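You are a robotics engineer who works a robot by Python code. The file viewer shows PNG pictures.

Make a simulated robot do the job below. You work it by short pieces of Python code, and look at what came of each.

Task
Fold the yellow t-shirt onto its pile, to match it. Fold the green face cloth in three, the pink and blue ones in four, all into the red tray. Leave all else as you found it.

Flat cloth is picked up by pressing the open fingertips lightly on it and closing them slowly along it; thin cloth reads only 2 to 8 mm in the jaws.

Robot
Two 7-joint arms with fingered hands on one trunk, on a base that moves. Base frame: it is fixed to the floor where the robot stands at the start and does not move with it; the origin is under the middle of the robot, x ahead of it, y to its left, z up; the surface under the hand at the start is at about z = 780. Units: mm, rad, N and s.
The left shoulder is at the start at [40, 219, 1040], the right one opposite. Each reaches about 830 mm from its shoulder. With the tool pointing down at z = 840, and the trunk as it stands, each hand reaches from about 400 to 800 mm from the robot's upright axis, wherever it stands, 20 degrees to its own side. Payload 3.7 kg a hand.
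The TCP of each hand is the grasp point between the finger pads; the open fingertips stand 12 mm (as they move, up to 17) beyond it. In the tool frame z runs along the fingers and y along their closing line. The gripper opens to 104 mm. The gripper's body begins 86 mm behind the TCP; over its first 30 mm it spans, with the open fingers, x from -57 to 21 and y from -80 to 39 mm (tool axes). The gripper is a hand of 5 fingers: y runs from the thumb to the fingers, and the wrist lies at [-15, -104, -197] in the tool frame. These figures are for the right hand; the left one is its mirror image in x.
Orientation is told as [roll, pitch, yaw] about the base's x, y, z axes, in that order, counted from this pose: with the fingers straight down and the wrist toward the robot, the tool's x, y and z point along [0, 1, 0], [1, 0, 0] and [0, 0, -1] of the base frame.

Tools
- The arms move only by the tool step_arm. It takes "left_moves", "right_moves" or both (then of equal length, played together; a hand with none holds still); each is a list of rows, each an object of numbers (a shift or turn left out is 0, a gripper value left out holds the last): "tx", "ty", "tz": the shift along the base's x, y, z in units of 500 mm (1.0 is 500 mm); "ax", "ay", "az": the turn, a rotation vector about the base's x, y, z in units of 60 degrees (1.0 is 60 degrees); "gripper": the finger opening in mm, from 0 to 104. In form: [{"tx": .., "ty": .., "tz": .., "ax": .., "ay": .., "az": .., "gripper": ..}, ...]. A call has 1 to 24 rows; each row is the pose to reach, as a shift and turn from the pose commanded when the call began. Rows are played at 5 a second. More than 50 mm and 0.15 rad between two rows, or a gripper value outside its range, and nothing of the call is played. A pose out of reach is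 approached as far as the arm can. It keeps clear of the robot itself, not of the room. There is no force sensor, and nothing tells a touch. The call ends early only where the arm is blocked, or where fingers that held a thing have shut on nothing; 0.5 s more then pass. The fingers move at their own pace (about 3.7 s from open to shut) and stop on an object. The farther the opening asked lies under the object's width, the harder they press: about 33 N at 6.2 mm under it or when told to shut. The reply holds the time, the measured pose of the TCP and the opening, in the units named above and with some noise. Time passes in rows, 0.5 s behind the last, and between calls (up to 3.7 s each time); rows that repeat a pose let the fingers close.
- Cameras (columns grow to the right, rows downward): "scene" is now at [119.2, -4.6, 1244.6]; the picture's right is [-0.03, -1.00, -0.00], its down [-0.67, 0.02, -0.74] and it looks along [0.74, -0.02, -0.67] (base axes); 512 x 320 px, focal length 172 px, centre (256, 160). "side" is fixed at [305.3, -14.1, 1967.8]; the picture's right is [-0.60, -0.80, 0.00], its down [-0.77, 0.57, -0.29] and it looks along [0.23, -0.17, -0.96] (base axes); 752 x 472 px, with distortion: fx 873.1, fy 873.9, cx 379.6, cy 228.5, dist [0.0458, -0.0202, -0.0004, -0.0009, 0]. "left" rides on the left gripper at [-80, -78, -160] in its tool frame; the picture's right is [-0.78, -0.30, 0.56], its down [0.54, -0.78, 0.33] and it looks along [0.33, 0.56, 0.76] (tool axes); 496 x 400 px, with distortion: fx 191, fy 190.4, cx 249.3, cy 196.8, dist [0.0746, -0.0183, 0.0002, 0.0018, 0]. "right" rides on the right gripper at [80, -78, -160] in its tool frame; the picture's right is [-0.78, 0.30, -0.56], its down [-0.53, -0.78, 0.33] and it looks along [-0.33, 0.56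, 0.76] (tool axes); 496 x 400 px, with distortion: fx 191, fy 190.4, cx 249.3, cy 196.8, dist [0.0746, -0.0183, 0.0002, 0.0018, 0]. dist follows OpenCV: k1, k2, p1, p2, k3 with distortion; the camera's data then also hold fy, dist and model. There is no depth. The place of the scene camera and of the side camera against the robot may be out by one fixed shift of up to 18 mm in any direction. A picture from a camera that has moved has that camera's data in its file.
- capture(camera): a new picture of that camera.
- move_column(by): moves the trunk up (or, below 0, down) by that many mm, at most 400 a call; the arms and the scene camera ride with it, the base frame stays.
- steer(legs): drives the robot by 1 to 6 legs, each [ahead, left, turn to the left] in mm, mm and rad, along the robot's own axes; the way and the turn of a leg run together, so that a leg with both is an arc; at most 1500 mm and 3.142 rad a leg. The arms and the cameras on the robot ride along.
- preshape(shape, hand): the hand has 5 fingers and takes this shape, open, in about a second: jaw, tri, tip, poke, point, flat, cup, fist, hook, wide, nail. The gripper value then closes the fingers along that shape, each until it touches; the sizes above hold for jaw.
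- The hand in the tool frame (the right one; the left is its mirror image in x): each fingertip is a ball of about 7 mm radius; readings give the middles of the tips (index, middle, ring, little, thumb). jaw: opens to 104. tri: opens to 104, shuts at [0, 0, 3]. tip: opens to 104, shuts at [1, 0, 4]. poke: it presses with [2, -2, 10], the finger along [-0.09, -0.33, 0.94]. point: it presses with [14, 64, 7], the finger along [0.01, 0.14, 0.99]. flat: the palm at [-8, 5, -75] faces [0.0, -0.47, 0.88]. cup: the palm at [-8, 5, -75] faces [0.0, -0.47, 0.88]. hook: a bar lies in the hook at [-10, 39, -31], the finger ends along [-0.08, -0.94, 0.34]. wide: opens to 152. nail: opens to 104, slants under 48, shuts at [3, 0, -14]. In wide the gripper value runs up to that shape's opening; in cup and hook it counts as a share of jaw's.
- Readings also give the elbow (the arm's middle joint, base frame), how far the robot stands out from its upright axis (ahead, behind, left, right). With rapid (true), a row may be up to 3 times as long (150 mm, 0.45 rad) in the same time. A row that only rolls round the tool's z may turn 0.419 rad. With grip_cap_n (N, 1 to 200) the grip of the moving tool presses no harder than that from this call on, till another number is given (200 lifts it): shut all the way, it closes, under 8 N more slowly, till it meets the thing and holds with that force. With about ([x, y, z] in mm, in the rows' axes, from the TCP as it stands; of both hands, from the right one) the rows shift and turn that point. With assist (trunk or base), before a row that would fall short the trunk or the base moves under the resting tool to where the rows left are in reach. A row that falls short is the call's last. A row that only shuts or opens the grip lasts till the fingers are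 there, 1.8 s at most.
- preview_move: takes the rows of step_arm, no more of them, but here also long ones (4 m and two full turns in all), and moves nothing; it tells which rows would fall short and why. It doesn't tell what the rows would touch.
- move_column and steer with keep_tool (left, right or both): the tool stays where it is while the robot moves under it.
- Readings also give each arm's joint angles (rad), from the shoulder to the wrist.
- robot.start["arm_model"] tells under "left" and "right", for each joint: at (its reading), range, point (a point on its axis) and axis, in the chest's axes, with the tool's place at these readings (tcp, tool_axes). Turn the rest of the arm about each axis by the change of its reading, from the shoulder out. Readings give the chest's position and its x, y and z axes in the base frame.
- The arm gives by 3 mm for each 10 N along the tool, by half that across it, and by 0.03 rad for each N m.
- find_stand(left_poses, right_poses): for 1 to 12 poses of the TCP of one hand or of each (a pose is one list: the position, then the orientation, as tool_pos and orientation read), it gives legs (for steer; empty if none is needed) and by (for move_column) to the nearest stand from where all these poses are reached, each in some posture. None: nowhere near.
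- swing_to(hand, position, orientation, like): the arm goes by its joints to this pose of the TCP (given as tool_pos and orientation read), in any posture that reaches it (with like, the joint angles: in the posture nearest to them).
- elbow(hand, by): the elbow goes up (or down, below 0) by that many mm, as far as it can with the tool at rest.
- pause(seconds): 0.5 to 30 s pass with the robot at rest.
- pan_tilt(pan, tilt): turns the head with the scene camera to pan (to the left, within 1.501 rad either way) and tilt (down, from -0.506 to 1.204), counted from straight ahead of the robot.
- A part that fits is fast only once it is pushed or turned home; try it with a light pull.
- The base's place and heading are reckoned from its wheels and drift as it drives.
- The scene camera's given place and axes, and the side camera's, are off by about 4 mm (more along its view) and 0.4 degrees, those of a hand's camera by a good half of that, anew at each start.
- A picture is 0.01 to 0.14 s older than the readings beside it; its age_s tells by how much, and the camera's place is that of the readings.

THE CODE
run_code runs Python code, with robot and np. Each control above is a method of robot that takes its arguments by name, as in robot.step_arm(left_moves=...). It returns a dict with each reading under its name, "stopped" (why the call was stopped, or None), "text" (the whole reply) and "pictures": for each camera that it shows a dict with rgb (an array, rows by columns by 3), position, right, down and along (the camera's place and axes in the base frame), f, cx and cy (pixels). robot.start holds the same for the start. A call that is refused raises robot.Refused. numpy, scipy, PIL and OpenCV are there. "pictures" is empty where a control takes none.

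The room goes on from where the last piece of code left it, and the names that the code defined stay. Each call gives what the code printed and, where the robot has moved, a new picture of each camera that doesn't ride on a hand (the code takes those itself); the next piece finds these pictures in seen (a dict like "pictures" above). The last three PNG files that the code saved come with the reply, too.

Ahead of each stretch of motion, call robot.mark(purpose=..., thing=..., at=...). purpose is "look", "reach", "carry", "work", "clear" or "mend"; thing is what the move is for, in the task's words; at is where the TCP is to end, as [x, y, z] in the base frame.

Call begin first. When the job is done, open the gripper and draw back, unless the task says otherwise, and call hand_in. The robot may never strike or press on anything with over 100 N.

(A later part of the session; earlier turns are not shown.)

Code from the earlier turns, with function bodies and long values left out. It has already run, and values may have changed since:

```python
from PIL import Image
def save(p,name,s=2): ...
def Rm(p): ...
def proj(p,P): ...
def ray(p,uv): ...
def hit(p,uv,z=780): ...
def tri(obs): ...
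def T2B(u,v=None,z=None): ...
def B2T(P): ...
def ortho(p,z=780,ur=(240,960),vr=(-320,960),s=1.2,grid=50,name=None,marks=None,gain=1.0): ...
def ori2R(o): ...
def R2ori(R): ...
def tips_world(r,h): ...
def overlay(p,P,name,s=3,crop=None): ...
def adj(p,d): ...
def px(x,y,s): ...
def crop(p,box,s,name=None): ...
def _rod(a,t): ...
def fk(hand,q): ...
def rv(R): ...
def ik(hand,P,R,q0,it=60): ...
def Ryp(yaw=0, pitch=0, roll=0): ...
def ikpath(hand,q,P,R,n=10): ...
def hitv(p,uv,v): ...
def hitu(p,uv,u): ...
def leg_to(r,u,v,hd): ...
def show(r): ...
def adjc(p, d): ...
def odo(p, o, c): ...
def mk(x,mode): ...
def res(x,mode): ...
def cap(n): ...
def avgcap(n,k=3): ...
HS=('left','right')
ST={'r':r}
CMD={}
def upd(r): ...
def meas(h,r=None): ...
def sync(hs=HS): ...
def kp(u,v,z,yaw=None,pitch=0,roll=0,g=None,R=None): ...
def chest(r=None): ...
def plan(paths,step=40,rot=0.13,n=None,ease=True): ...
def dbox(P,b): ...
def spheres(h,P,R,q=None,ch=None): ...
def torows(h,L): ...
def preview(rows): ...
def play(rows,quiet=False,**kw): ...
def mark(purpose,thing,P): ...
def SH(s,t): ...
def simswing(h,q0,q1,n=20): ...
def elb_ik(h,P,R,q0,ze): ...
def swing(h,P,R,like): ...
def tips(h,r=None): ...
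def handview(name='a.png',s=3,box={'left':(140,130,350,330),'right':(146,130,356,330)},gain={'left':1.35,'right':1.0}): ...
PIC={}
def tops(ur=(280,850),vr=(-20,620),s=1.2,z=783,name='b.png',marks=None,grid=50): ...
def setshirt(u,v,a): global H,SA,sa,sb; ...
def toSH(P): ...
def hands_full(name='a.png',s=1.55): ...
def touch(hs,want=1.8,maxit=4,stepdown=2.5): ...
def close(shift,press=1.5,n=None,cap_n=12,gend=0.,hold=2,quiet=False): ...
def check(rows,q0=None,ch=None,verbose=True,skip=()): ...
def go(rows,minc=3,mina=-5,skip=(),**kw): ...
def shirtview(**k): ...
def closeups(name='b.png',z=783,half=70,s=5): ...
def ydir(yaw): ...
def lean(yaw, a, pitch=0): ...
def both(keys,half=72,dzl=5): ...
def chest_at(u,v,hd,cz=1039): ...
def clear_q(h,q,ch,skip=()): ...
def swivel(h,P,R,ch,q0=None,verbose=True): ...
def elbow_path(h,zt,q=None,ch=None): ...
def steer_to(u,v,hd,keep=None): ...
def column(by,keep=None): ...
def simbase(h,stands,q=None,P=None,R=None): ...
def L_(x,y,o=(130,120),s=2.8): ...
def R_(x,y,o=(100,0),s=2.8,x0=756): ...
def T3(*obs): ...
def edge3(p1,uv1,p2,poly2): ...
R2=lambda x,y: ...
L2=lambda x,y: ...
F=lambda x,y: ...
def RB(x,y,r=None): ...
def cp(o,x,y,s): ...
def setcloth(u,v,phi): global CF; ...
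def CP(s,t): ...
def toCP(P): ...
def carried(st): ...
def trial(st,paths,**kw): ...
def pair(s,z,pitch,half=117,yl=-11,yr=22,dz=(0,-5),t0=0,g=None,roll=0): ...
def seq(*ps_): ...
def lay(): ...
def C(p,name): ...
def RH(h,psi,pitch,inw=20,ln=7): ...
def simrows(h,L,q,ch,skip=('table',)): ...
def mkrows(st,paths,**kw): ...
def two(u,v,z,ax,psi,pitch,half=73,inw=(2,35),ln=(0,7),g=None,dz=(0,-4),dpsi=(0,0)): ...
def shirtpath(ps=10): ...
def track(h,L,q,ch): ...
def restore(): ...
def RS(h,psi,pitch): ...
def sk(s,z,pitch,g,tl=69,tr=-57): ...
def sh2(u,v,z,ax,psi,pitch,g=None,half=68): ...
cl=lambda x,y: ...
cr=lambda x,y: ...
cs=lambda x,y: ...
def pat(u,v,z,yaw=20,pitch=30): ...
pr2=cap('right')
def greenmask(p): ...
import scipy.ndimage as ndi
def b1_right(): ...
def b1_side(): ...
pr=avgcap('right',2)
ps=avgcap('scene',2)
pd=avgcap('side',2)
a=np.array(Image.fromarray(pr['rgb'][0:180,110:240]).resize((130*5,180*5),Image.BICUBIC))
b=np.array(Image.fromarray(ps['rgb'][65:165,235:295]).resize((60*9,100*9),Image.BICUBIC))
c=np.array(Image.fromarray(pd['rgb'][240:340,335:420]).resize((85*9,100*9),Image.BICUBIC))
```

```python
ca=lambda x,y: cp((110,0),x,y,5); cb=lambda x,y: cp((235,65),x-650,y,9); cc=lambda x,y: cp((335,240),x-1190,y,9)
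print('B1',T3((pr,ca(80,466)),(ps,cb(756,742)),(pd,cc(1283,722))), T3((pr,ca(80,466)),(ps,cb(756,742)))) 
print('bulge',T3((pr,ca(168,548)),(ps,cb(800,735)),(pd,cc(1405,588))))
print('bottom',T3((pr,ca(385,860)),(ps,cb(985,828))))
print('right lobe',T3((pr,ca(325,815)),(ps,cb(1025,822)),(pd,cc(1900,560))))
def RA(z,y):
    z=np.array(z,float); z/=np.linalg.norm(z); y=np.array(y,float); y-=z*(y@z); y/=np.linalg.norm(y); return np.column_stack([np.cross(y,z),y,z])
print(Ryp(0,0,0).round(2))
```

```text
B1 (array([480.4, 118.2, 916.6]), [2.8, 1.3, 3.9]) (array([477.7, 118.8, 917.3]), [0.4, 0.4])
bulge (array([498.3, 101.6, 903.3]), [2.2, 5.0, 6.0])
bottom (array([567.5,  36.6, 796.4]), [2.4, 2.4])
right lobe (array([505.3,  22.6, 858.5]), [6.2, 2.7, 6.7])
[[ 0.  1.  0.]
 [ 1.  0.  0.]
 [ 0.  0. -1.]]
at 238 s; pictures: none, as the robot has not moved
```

```python
def Rair(yaw,dip=10,tilt=0):
    a=np.radians(yaw); d=np.radians(dip); z=[np.cos(a)*np.cos(d),np.sin(a)*np.cos(d),-np.sin(d)]; y=[np.sin(a),-np.cos(a),np.sin(np.radians(tilt))]
    return RA(z,y)
for yaw in (10,25,40):
    R=Rair(yaw); P=np.array([495,117,935.])
    rows=plan({'right':[kp(*(P-R[:,2]*70),R=R,g=34),kp(*P,R=R,g=34)]},step=[40,20])
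    print(yaw); check(rows); preview(rows)
```

```text
10
right 20 rows; ik err 16.4 margin 0.03 j 4 q [ 0.48 -0.3  -1.02  1.59 -1.19 -1.71  2.55] elbow [174. -58. 831.] {}
between arms 68 ('forearm', 'cam', 18)
PREVIEW: every row is in reach
25
right 18 rows; ik err 9.8 margin 0.05 j 4 q [ 0.42 -0.15 -0.99  1.81 -1.03 -1.48  2.44] elbow [ 163. -103.  811.] {}
between arms 93 ('forearm', 'cam', 17)
PREVIEW: every row is in reach
40
right 17 rows; ik err 0.1 margin 0.06 j 4 q [ 0.41  0.01 -0.94  1.97 -0.76 -1.27  2.34] elbow [ 165. -155.  805.] {}
between arms 114 ('wrist', 'cam', 16)
PREVIEW: every row is in reach
at 238 s; pictures: scene, side
```

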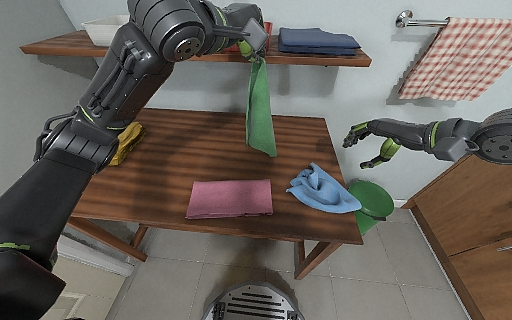

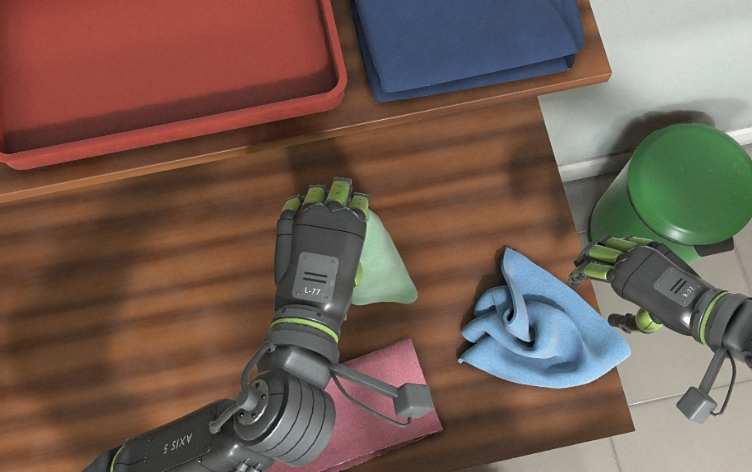

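```python
Rg=Rair(14,12); Pg=np.array([493,120,936.])
for mid in (kp(450,-40,965,R=Rair(42,40,25),g=40),kp(455,0,950,R=Rair(40,30,15),g=36)):
    rows=plan({'right':[mid,kp(*(Pg-Rg[:,2]*42),R=Rg,g=30),kp(*Pg,R=Rg,g=28)]},step=[42,35,15])
    c=check(rows); preview(rows)
    print(track('right',rows['right'],np.array(ST['r']['right_joint angles']),chest())[::3])
sv=dict(CMD); CMD['right']=(Pg,Rg,0.)
Kk={'left':[kp(520,130,1125,-45,32),kp(480,200,1095,-72,25)],'right':[kp(470,20,1000,R=Rair(32,45,35)),kp(480,-35,1090,22,28)]}
rows2=plan(Kk); check(rows2,q0={'right':c['right']})
print([round(float(np.linalg.norm(a[0]-b[0]))) for a,b in zip(rows2['left'],rows2['right'])])
CMD.update(sv)
```

```text
right 19 rows; ik err 0.2 margin 0.03 j 4 q [ 0.65 -0.18 -1.17  1.66 -0.93 -1.86  2.6 ] elbow [221. -92. 851.] {'table': (19, 'elbow', 13)}
between arms 68 ('forearm', 'cam', 17)
PREVIEW: every row is in reach
[[107, -473, 1054], [123, -465, 1032], [177, -421, 971], [232, -328, 908], [250, -204, 867], [212, -100, 842], [221, -92, 851]]
right 19 rows; ik err 0.1 margin 0.06 j 4 q [ 0.62 -0.19 -1.15  1.66 -0.96 -1.83  2.57] elbow [213. -88. 846.] {'table': (23, 'elbow', 13)}
between arms 67 ('forearm', 'cam', 17)
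PREVIEW: every row is in reach
[[108, -473, 1052], [124, -463, 1024], [165, -418, 952], [202, -323, 876], [213, -201, 835], [203, -96, 836], [213, -88, 846]]
left 15 rows; ik err 0.0 margin 0.52 j 4 q [ 1.24  0.76 -0.55  1.63  1.85 -1.39 -0.45] elbow [ 255.  483. 1029.] {}
right 15 rows; ik err 0.0 margin 0.03 j 6 q [ 1.14  0.48 -0.54  2.19  0.71 -1.68  0.64] elbow [ 296. -303.  988.] {'table': (20, 'elbow', 2)}
between arms 63 ('cam', 'cam', 3)
[206, 194, 185, 179, 176, 174, 174, 176, 180, 187, 195, 204, 214, 224, 235]
at 238 s; pictures: scene, side
```

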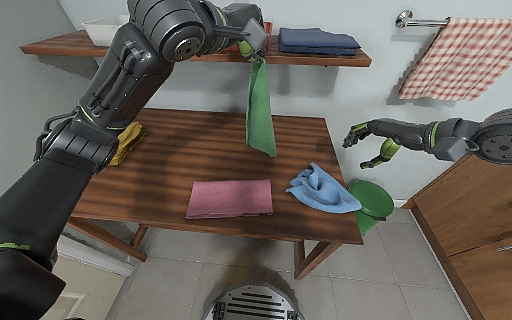

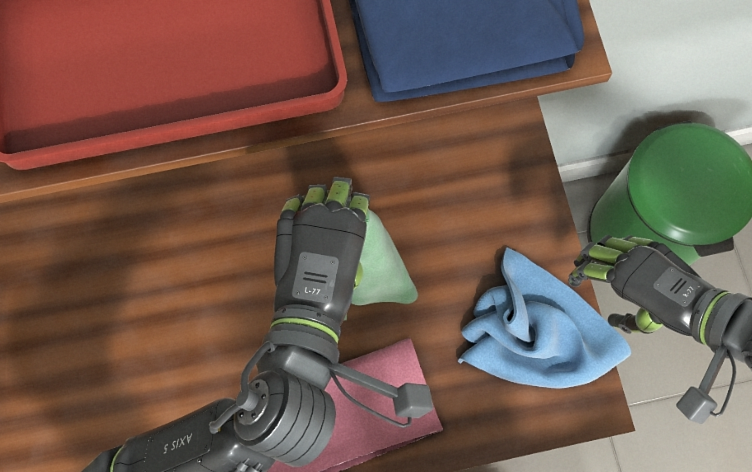

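```python
for st in [(-90,130,0),(-100,160,0),(-110,150,-5)]:
    cm,ch=carried(st); ql,o=simbase('left',[(-13.8,49.4,0.13,1090),st+(1090,)]); print(st,o[-1],cm['right'][0].round())
    sv=dict(CMD); CMD['right']=cm['right']
    rows=plan({'right':[kp(415,10,955,R=Rair(36,34,18),g=36),kp(*(Pg-Rg[:,2]*42),R=Rg,g=30),kp(*Pg,R=Rg,g=28)]},step=[42,35,15])
    c=check(rows,q0={'left':ql},ch=ch)
    CMD['right']=(Pg,Rg,0.)
    Kk={'left':[kp(505,160,1125,-45,32),kp(440,260,1095,-72,25)],'right':[kp(460,50,1000,R=Rair(32,45,35)),kp(440,25,1090,22,28)]}
    check(plan(Kk),q0={'left':ql,'right':c['right']},ch=ch)
    CMD.update(sv)
```

```text
(-90, 130, 0) ((105, 'tray', 'knuckles'), [263.0, 404.0, 1063.0], 0.62, 0) [360. -92. 960.]
right 19 rows; ik err 0.2 margin 0.11 j 4 q [ 0.72  0.02 -1.04  1.68 -0.76 -1.68  2.62] elbow [169. -79. 860.] {}
between arms 69 ('forearm', 'cam', 17)
left 15 rows; ik err 0.0 margin 0.63 j 6 q [ 1.3   0.67 -0.62  1.49  1.81 -1.38 -0.5 ] elbow [ 202.  539. 1039.] {}
right 15 rows; ik err 0.0 margin 0.26 j 6 q [ 1.29  0.69 -0.77  2.07  0.84 -1.4   0.72] elbow [ 199. -279. 1037.] {}
between arms 63 ('cam', 'cam', 3)
(-100, 160, 0) ((105, 'tray', 'knuckles'), [258.0, 407.0, 1070.0], 0.54, 0) [350. -62. 960.]
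right 19 rows; ik err 0.2 margin 0.14 j 4 q [ 0.71  0.1  -0.99  1.72 -0.72 -1.64  2.6 ] elbow [156. -72. 858.] {}
between arms 71 ('forearm', 'cam', 17)
left 15 rows; ik err 0.0 margin 0.59 j 2 q [ 1.33  0.6  -0.66  1.46  1.77 -1.35 -0.47] elbow [ 206.  549. 1042.] {}
right 15 rows; ik err 0.0 margin 0.33 j 6 q [ 1.3   0.78 -0.77  2.04  0.91 -1.31  0.66] elbow [ 171. -272. 1042.] {}
between arms 63 ('cam', 'cam', 3)
(-110, 150, -5) ((105, 'tray', 'knuckles'), [265.0, 405.0, 1064.0], 0.66, 0) [ 319. -110.  960.]
right 18 rows; ik err 0.1 margin 0.23 j 4 q [ 0.72 -0.04 -0.99  1.58 -0.75 -1.54  2.6 ] elbow [131. -60. 861.] {}
between arms 69 ('forearm', 'cam', 16)
left 15 rows; ik err 0.0 margin 0.65 j 6 q [ 1.29  0.73 -0.61  1.5   1.79 -1.36 -0.47] elbow [ 207.  547. 1039.] {}
right 15 rows; ik err 0.0 margin 0.39 j 6 q [ 1.32  0.61 -0.81  1.92  0.87 -1.3   0.61] elbow [ 160. -264. 1039.] {}
between arms 63 ('cam', 'cam', 3)
at 238 s; pictures: none, as the robot has not moved
```

```python
mark('reach','green face cloth',(453,110,945))
steer_to(-100,160,0,keep='left'); print(CMD['left'][2],CMD['right'][2])
rows=plan({'right':[kp(410,20,955,R=Rair(36,34,18),g=36),kp(*(Pg-Rg[:,2]*45),R=Rg,g=30)]},step=[42,35])
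r=go(rows)
pr=avgcap('right',2); ps=avgcap('scene',2); PIC['right']=pr
crop(pr,(120,60,400,340),4,'a.png'); crop(ps,(230,50,350,190),8,'b.png')
```

```text
t 241.9 stopped None base [-97.6 157.2] -0.04 chest z 1089.0
  left [ 536.4   88.2 1148.8] ypr [-22.2  40.1   0.1] open 3.0 elbow [ 258.  410. 1071.] q [ 1.47  0.14 -0.94  1.5   0.44 -1.18  0.76]
  right [351.  -62.6 958.9] ypr [29.7 15.3 10. ] open 49.4 elbow [  24. -363. 1053.] q [ 1.    1.33 -0.83  2.16  1.48 -0.87  0.31]
0.0 50.0
right 16 rows; ik err 0.1 margin 0.12 j 4 q [ 0.66  0.14 -1.02  1.91 -0.75 -1.75  2.54] elbow [146. -87. 846.] {}
between arms 72 ('forearm', 'cam', 15)
t 245.9 stopped None base [-97.6 157.2] -0.04 chest z 1089.0
  left [ 536.1   89.2 1149.4] ypr [-22.1  40.2   0. ] open 3.0 elbow [ 258.  408. 1071.] q [ 1.48  0.14 -0.94  1.5   0.44 -1.18  0.76]
  right [449.8 110.8 945.4] ypr [-76.1  -0.   77.8] open 30.0 elbow [145. -85. 846.] q [ 0.66  0.14 -1.02  1.92 -0.76 -1.76  2.53]
  dev {'right': ([-0.5, 1.4, 0.0], [-0.0, 0.2, -0.1])}
at 246 s; pictures: scene, side, a.png, b.png
```

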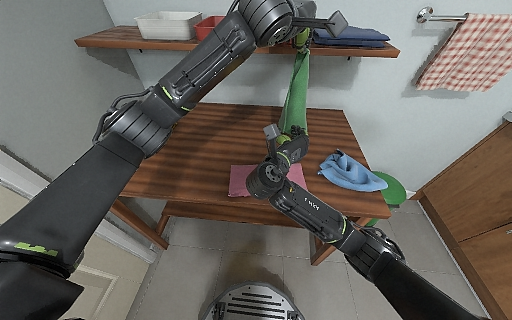

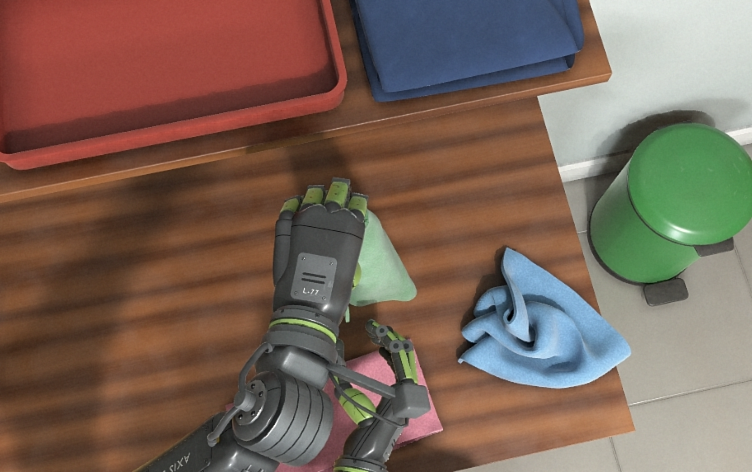

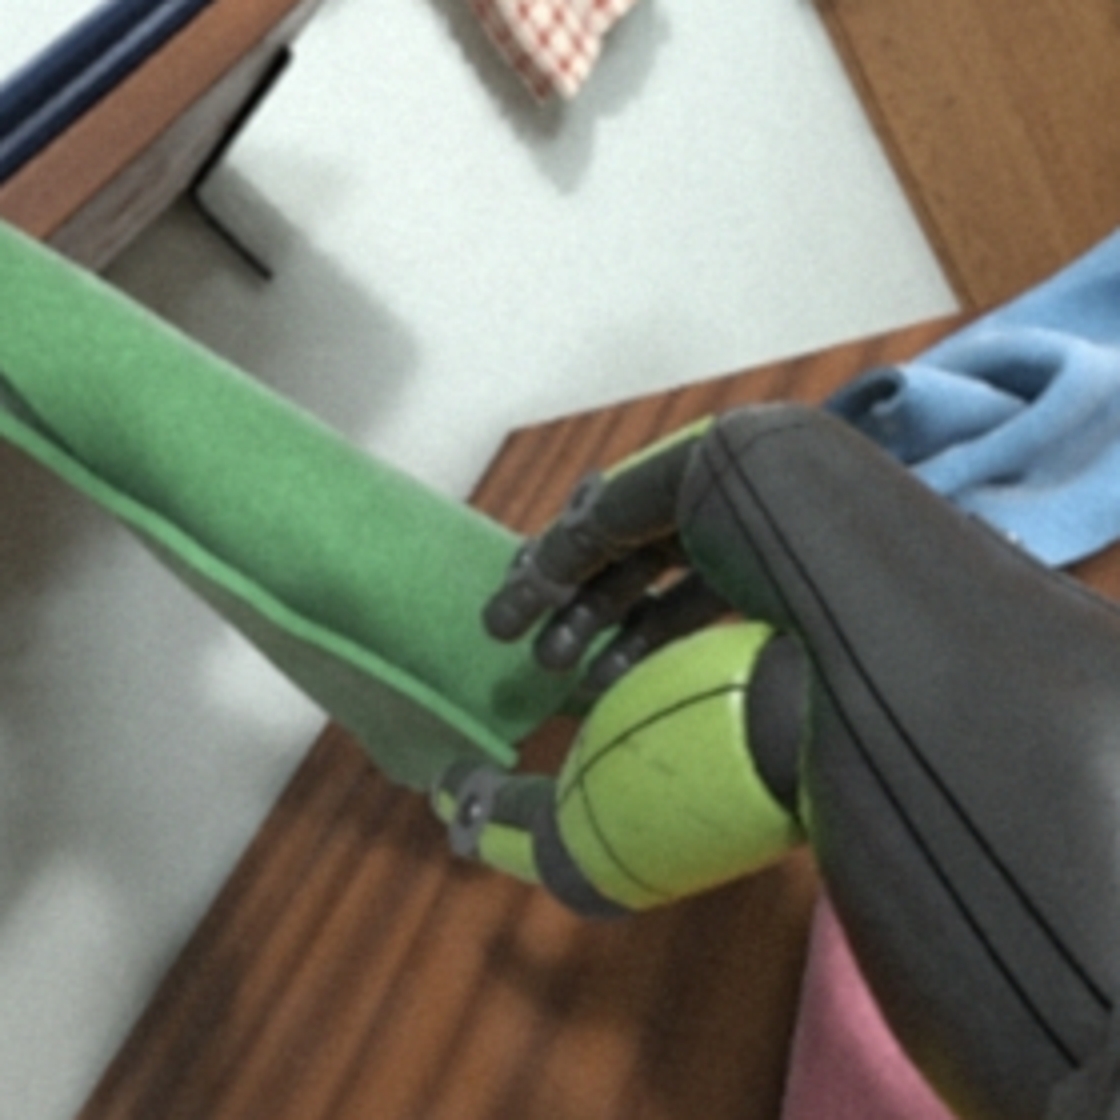

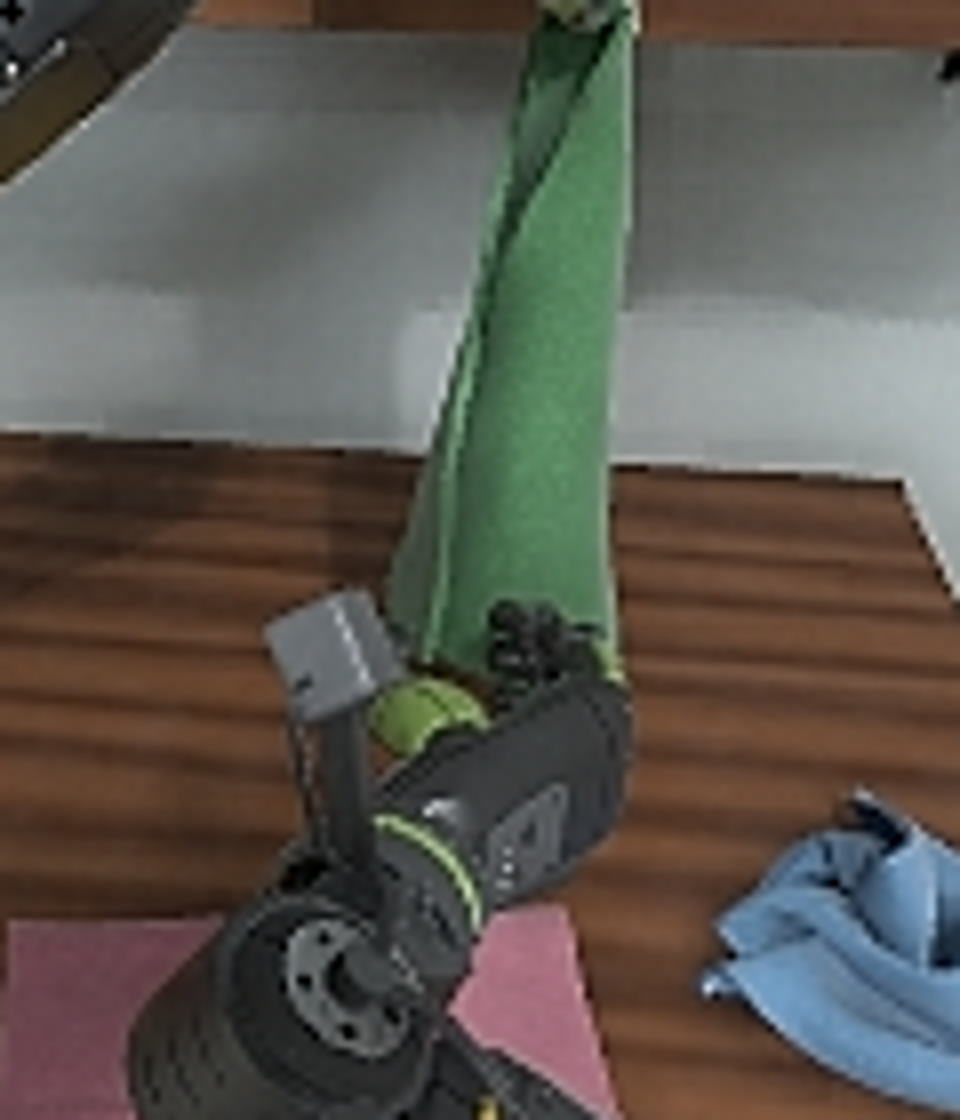

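```python
pd=avgcap('side',2); pr=avgcap('right',2)
im=crop(pd,(325,285,425,365),10,'b.png')
o=(120,60)
print('B1',T3((pr,cp(o,516,760,4)),(pd,(347.3,321.3))), T3((pr,cp(o,516,760,4)),(ps,cp((230,50),428,660,8))))
tw=tips_world(ST['r'],'right'); print(B2T(tw).round(1)); print(((proj(pr,tw)-o+.5)*4).round()); print(((proj(pd,tw)-(325,285)+.5)*10).round())
crop(pr,(120,60,400,340),4,'a.png')
```

```text
B1 (array([483.6, 114.2, 904.7]), [0.8, 0.8]) (array([455.7, 119.9, 930.6]), [2.4, 2.4])
[[459.9  90.7 950.1]
 [456.3  89.9 934. ]
 [450.4  86.9 918.2]
 [435.5  82.2 905.9]
 [446.6 134.  944.9]]
[[505. 616.]
 [552. 647.]
 [606. 669.]
 [679. 684.]
 [468. 787.]]
[[445. 451.]
 [460. 503.]
 [496. 569.]
 [561. 698.]
 [104. 649.]]
at 246 s; pictures: b.png, a.png
```

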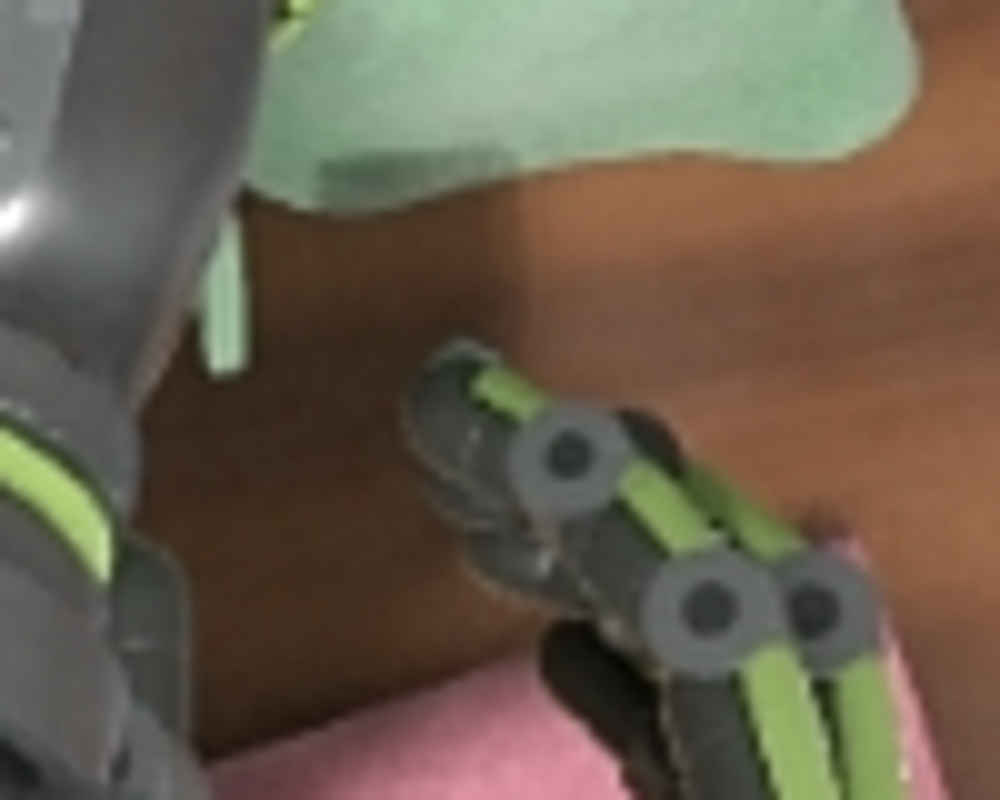

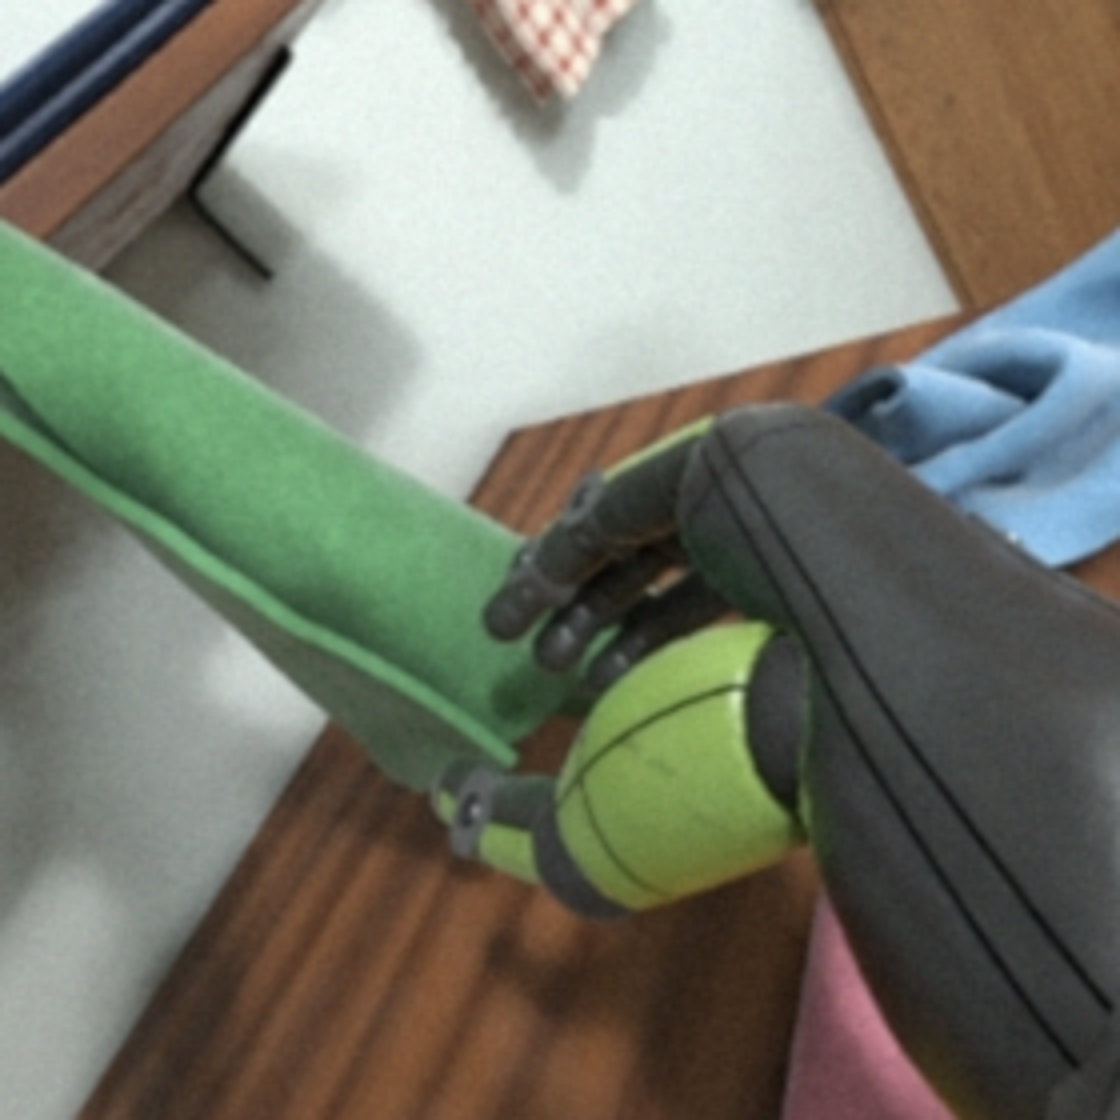

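```python
mark('reach','green face cloth',(489,122,930))
rows=plan({'right':[kp(470,119,935,R=Rg,g=30),kp(489,122,930,R=Rg,g=30)]},step=[14,8])
r=go(rows,quiet=True)
pr=avgcap('right',1); crop(pr,(190,150,330,290),7,'a.png'); pd=cap('side'); crop(pd,(325,270,425,350),10,'b.png')
```

```text
right 5 rows; ik err 0.2 margin 0.28 j 6 q [ 0.7   0.1  -1.    1.73 -0.73 -1.65  2.61] elbow [155. -72. 854.] {}
between arms 74 ('forearm', 'cam', 0)
at 248 s; pictures: scene, side, a.png, b.png
```

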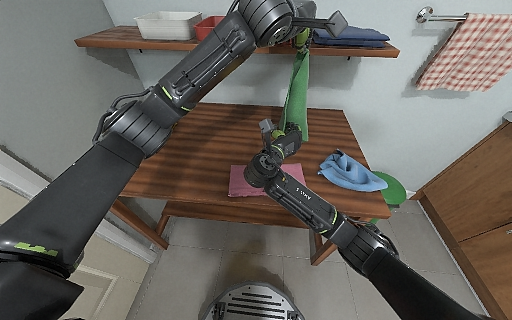

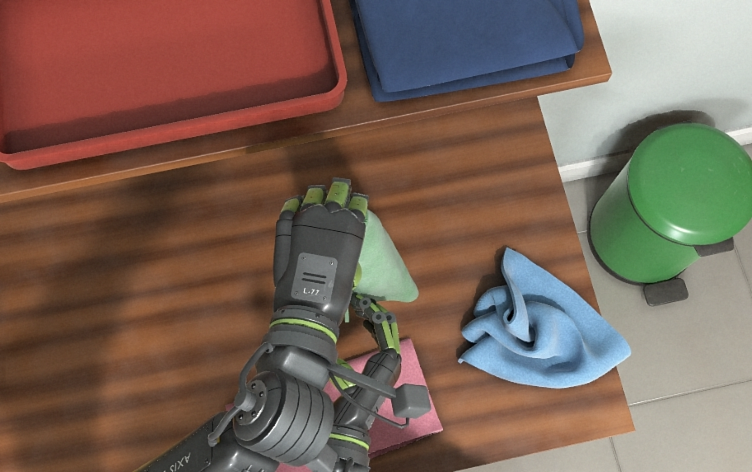

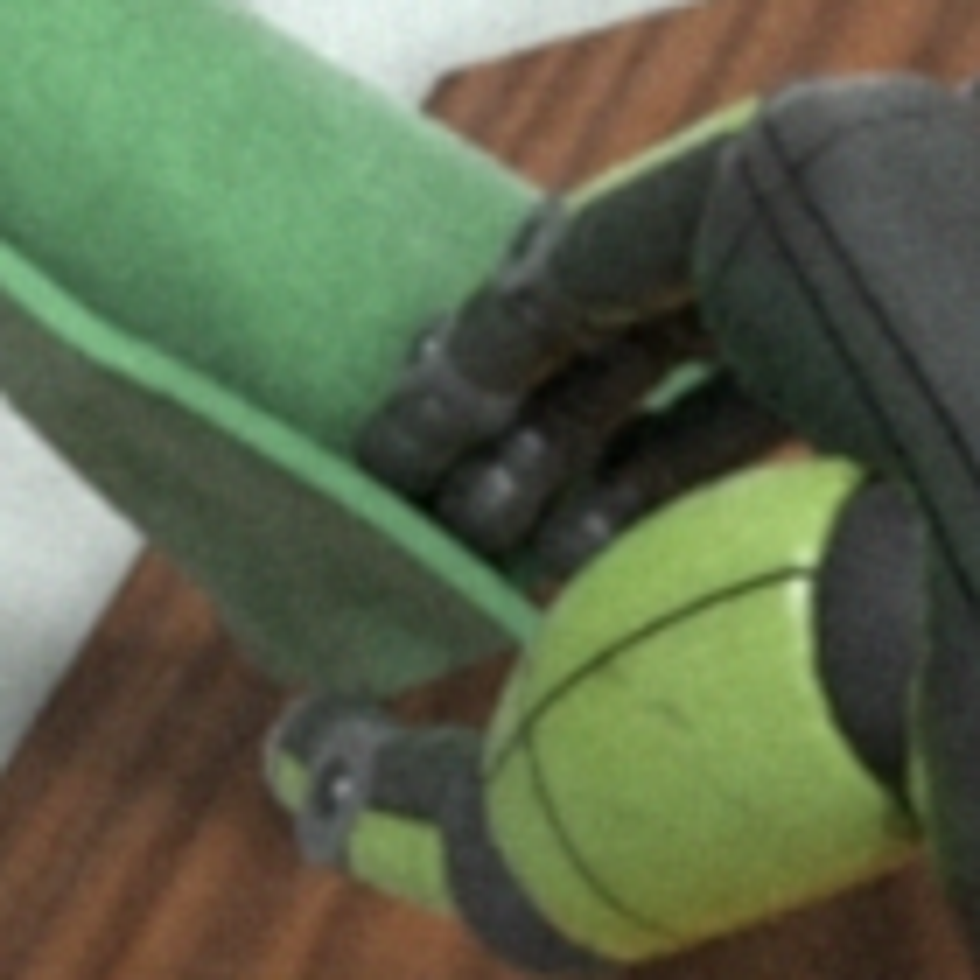

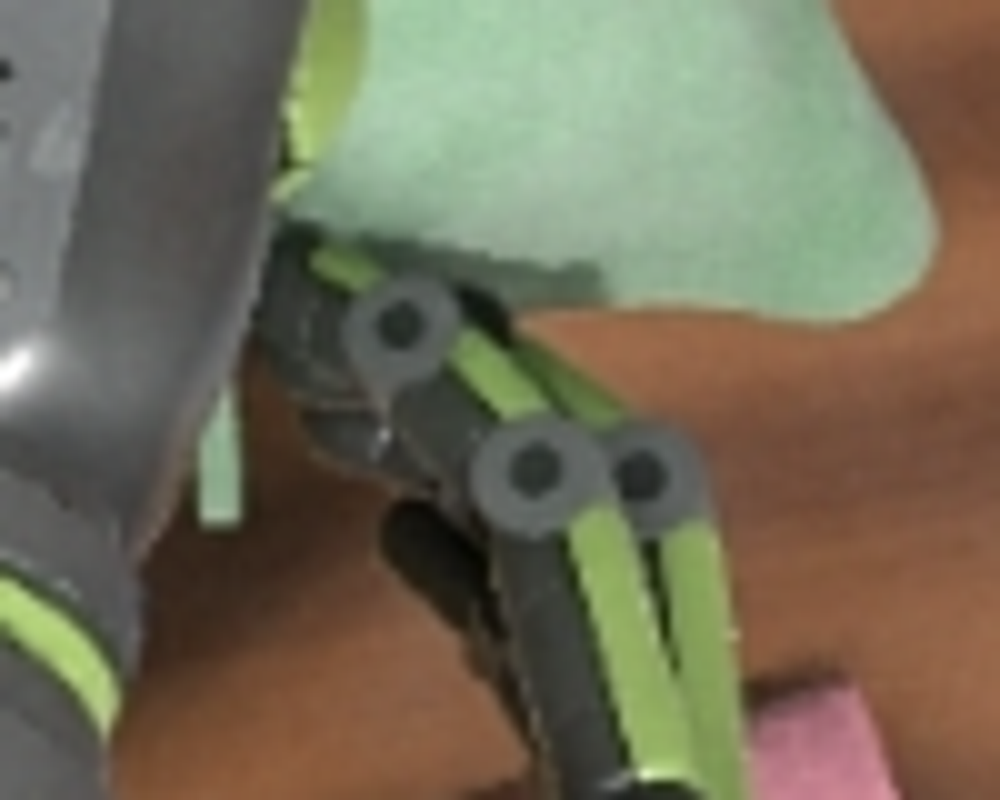

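```python
r=close({'right':10},press=None)
pr=avgcap('right',1); crop(pr,(190,150,330,290),7,'a.png')
Kk={'left':[kp(495,150,1130,-45,32),kp(430,265,1095,-70,25)],'right':[kp(460,55,990,R=Rair(30,45,35)),kp(430,35,1090,22,28)]}
rows=plan(Kk); check(rows); preview(rows)
print([round(float(np.linalg.norm(a[0]-b[0]))) for a,b in zip(rows['left'],rows['right'])], np.linalg.norm(CMD['left'][0]-CMD['right'][0]))
```

```text
t 250.0 stopped None base [-97.6 157.2] -0.04 chest z 1088.6
  left [ 536.3   89.5 1149.1] ypr [-22.1  40.1   0. ] open 3.0 elbow [ 258.  408. 1071.] q [ 1.48  0.14 -0.94  1.5   0.44 -1.18  0.76]
  right [491.5 113.7 929.8] ypr [-76.   -0.   77.8] open 0.0 elbow [155. -79. 854.] q [ 0.7   0.12 -1.    1.75 -0.72 -1.65  2.6 ]
  dev {'right': ([0.1, 1.4, -0.2], [-0.0, 0.2, -0.0])}
right opening 0.0 [[7.1, 3.7, 4.6], [-12.3, 3.9, 5.1], [-28.6, -0.3, -0.2], [-42.7, 1.0, -11.3], [0.1, -11.3, 4.7]]
left 15 rows; ik err 0.0 margin 0.58 j 2 q [ 1.31  0.64 -0.64  1.54  1.75 -1.33 -0.4 ] elbow [ 200.  561. 1036.] {}
right 15 rows; ik err 0.0 margin 0.29 j 6 q [ 1.31  0.77 -0.77  2.08  0.9  -1.35  0.7 ] elbow [ 176. -268. 1042.] {}
between arms 67 ('cam', 'cam', 4)
PREVIEW: every row is in reach
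[212, 201, 192, 184, 178, 174, 171, 170, 172, 176, 183, 192, 203, 216, 230] 224.67719228137918
at 251 s; pictures: scene, side, a.png
```

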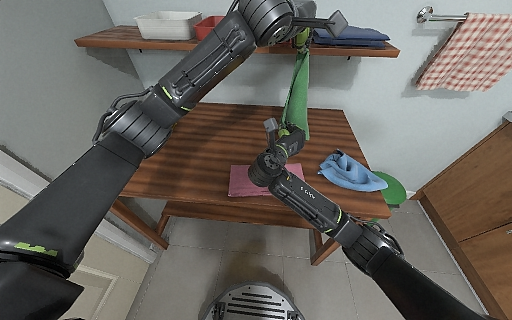

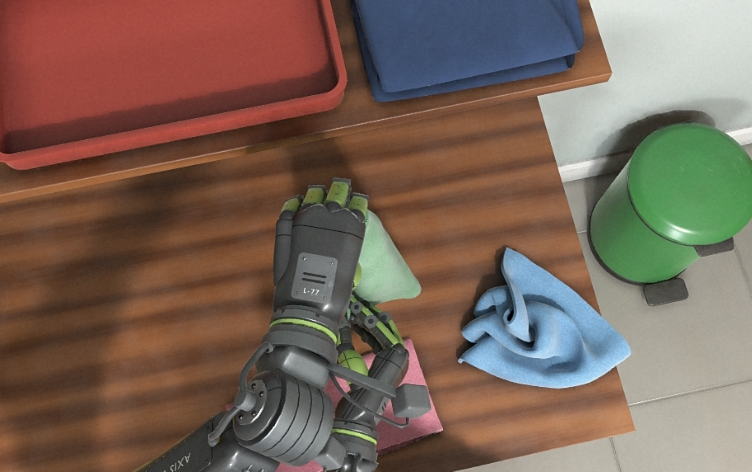

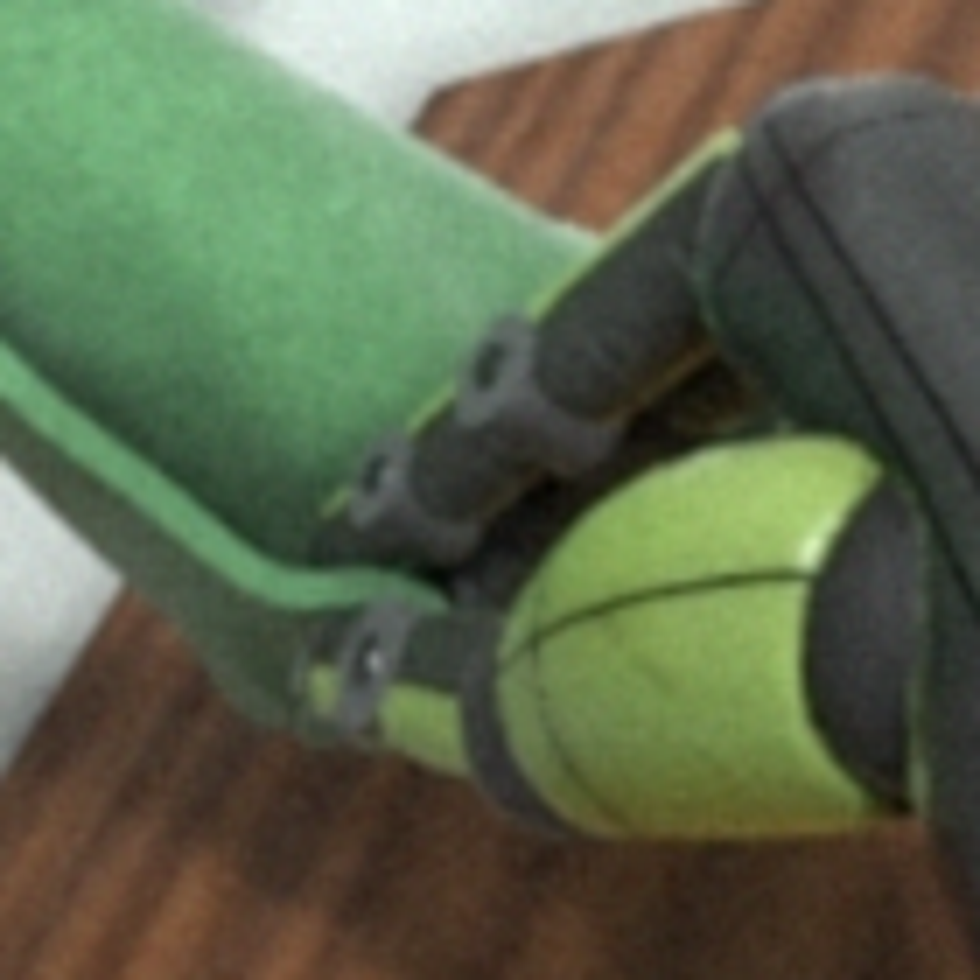

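```python
def RairL(yaw,dip=10,tilt=0):
    a=np.radians(yaw); d=np.radians(dip); z=[np.cos(a)*np.cos(d),np.sin(a)*np.cos(d),-np.sin(d)]; y=[-np.sin(a),np.cos(a),np.sin(np.radians(tilt))]
    return RA(z,y)
Kk={'left':[kp(520,175,1152,-12,34,g=0),kp(518,225,1130,-8,30,g=0),kp(505,235,1100,-10,32,-6,g=28),kp(430,200,990,R=RairL(-30,26,14),g=32)],
    'right':[kp(470,30,1025,R=Rair(30,42,35),g=0),kp(528,42,1140,24,36,g=0),kp(535,50,1155,22,36,g=0),kp(535,60,1158,20,36,g=0)]}
rows=plan(Kk,step=38); check(rows); preview(rows)
print([(round(float(np.linalg.norm(a[0]-b[0]))),round(a[2])) for a,b in zip(rows['left'],rows['right'])])
```

```text
left 29 rows; ik err 0.1 margin 0.32 j 6 q [ 0.71  0.21 -0.87  2.16 -0.43 -1.69  1.98] elbow [157. 432. 858.] {}
right 29 rows; ik err 0.1 margin 0.34 j 6 q [ 1.49  0.57 -0.88  1.66  0.81 -1.15  0.6 ] elbow [ 218. -215. 1079.] {}
between arms 32 ('cam', 'cam', 8)
PREVIEW: every row is in reach
[(210, 0), (201, 0), (198, 0), (199, 0), (200, 0), (199, 0), (195, 0), (190, 0), (185, 0), (182, 0), (179, 0), (179, 0), (180, 0), (182, 0), (184, 2), (187, 8), (189, 13), (192, 19), (194, 24), (196, 28), (198, 29), (200, 29), (203, 29), (206, 30), (211, 30), (217, 31), (224, 31), (232, 32), (243, 32)]
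at 251 s; pictures: scene, side
```

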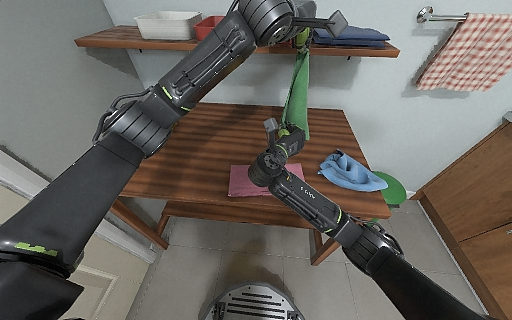

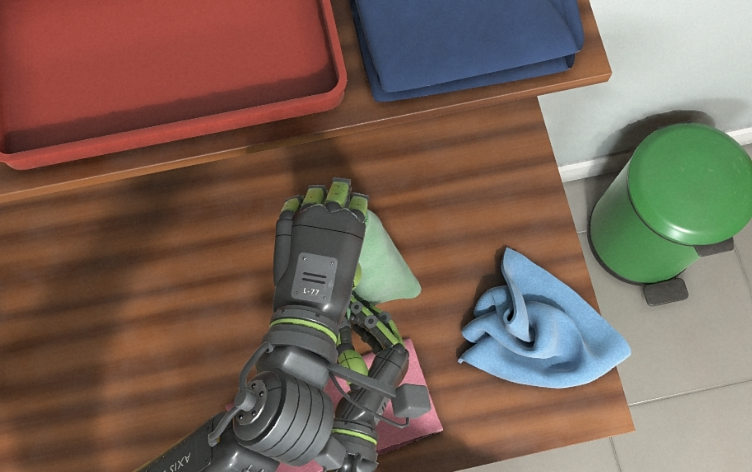

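```python
mark('carry','green face cloth',(528,42,1140))
first={h:rows[h][:14] for h in HS}; rest={h:rows[h][14:] for h in HS}
r=play(first)
ps=avgcap('scene',2); crop(ps,(220,20,350,170),7,'b.png'); hands_full()
```

```text
t 253.9 stopped None base [-97.6 157.2] -0.04 chest z 1089.1
  left [ 517.8  223.6 1133.1] ypr [-8.4 30.2 -0.3] open 3.0 elbow [ 243.  480. 1068.] q [ 1.46  0.36 -0.85  1.69  0.55 -1.5   0.78]
  right [ 525.9   41.9 1136.6] ypr [18.4 36.5  4.1] open 0.0 elbow [ 203. -236. 1056.] q [ 1.39  0.64 -0.82  1.74  0.83 -1.12  0.61]
  dev {'left': ([-0.4, 0.5, 0.8], [-0.2, 0.1, -0.3]), 'right': ([-0.1, 0.9, 0.2], [0.0, -0.1, 0.1])}
at 255 s; pictures: scene, side, b.png, a.png
```

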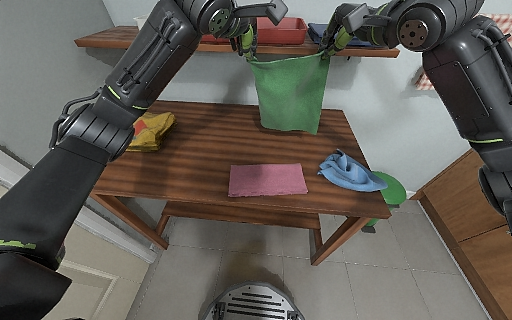

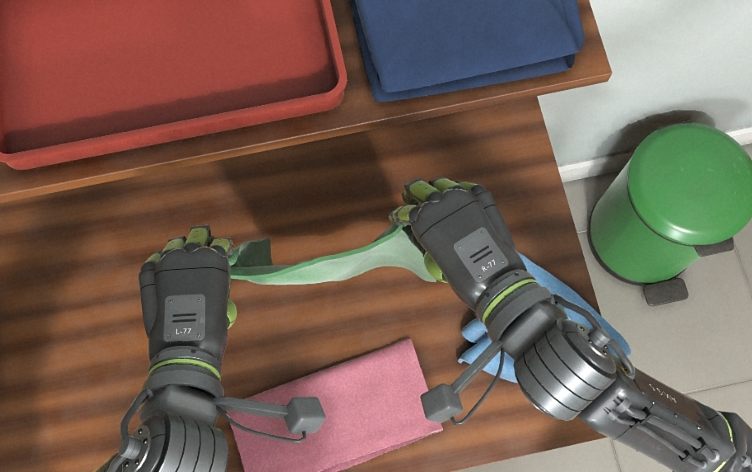

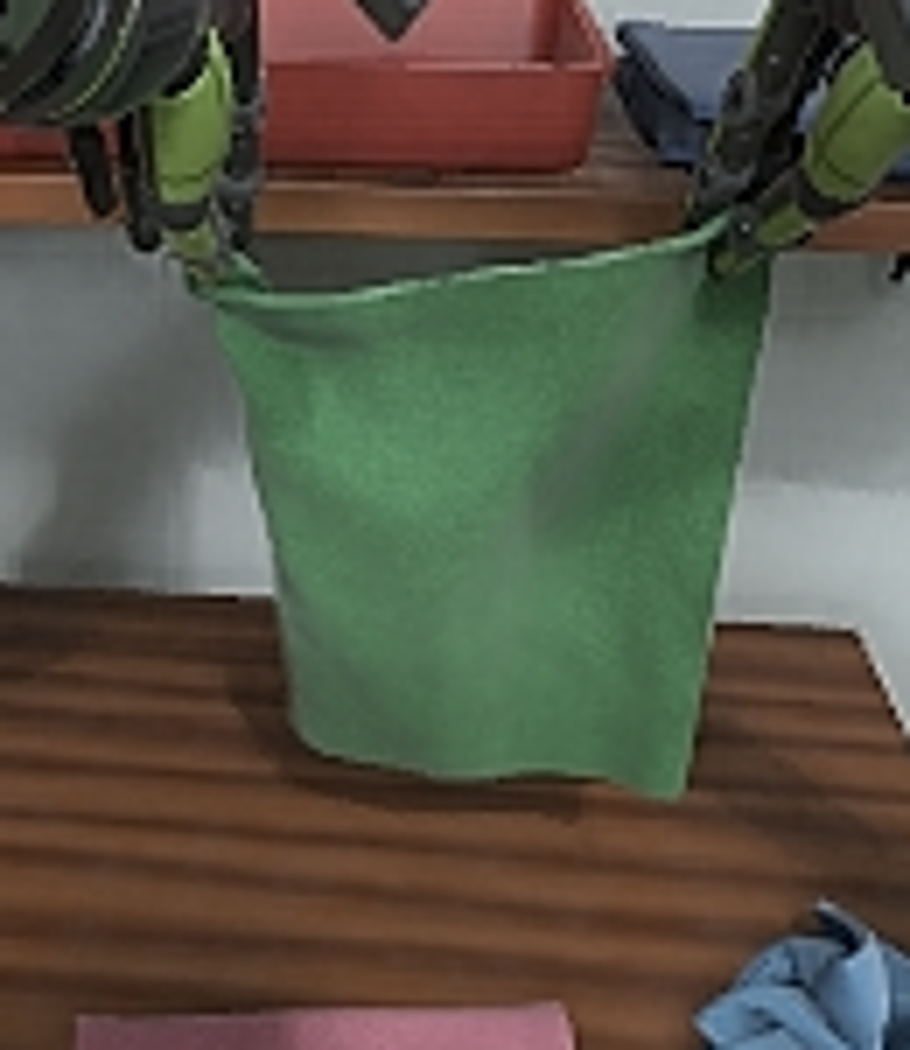

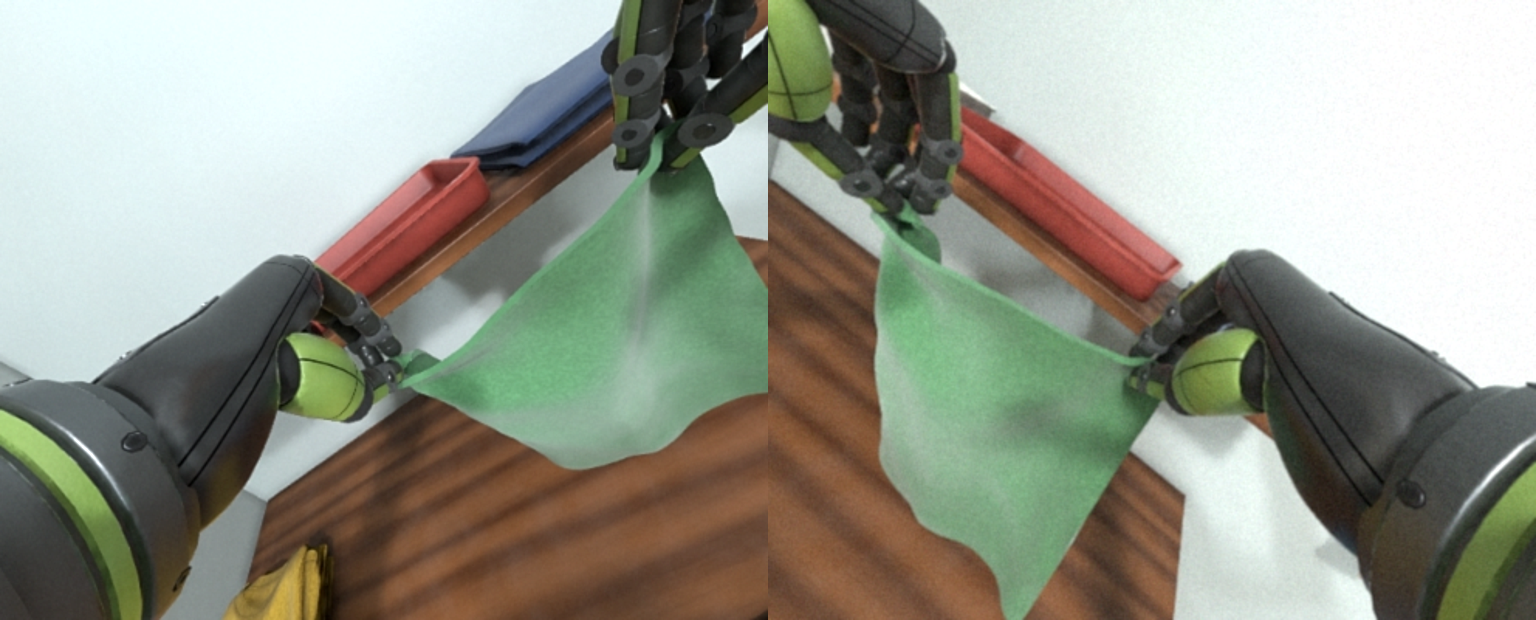

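```python
mark('mend','green face cloth',(430,200,990))
r=play(rest)
ps=avgcap('scene',1); crop(ps,(220,20,350,170),7,'b.png'); hands_full()
```

```text
t 259.2 stopped None base [-97.6 157.2] -0.04 chest z 1089.7
  left [429.3 200.5 990.6] ypr [ 54.8  11.  -63.3] open 31.5 elbow [153. 430. 858.] q [ 0.7   0.2  -0.86  2.17 -0.44 -1.69  1.97]
  right [ 535.    61.1 1158.3] ypr [19.9 35.8  0.1] open 0.0 elbow [ 220. -212. 1078.] q [ 1.48  0.55 -0.86  1.65  0.79 -1.18  0.59]
  dev {'left': ([-0.7, 0.5, 0.6], [0.1, 0.1, 0.3]), 'right': ([-0.0, 1.1, 0.3], [0.0, 0.2, -0.0])}
at 260 s; pictures: scene, side, b.png, a.png
```

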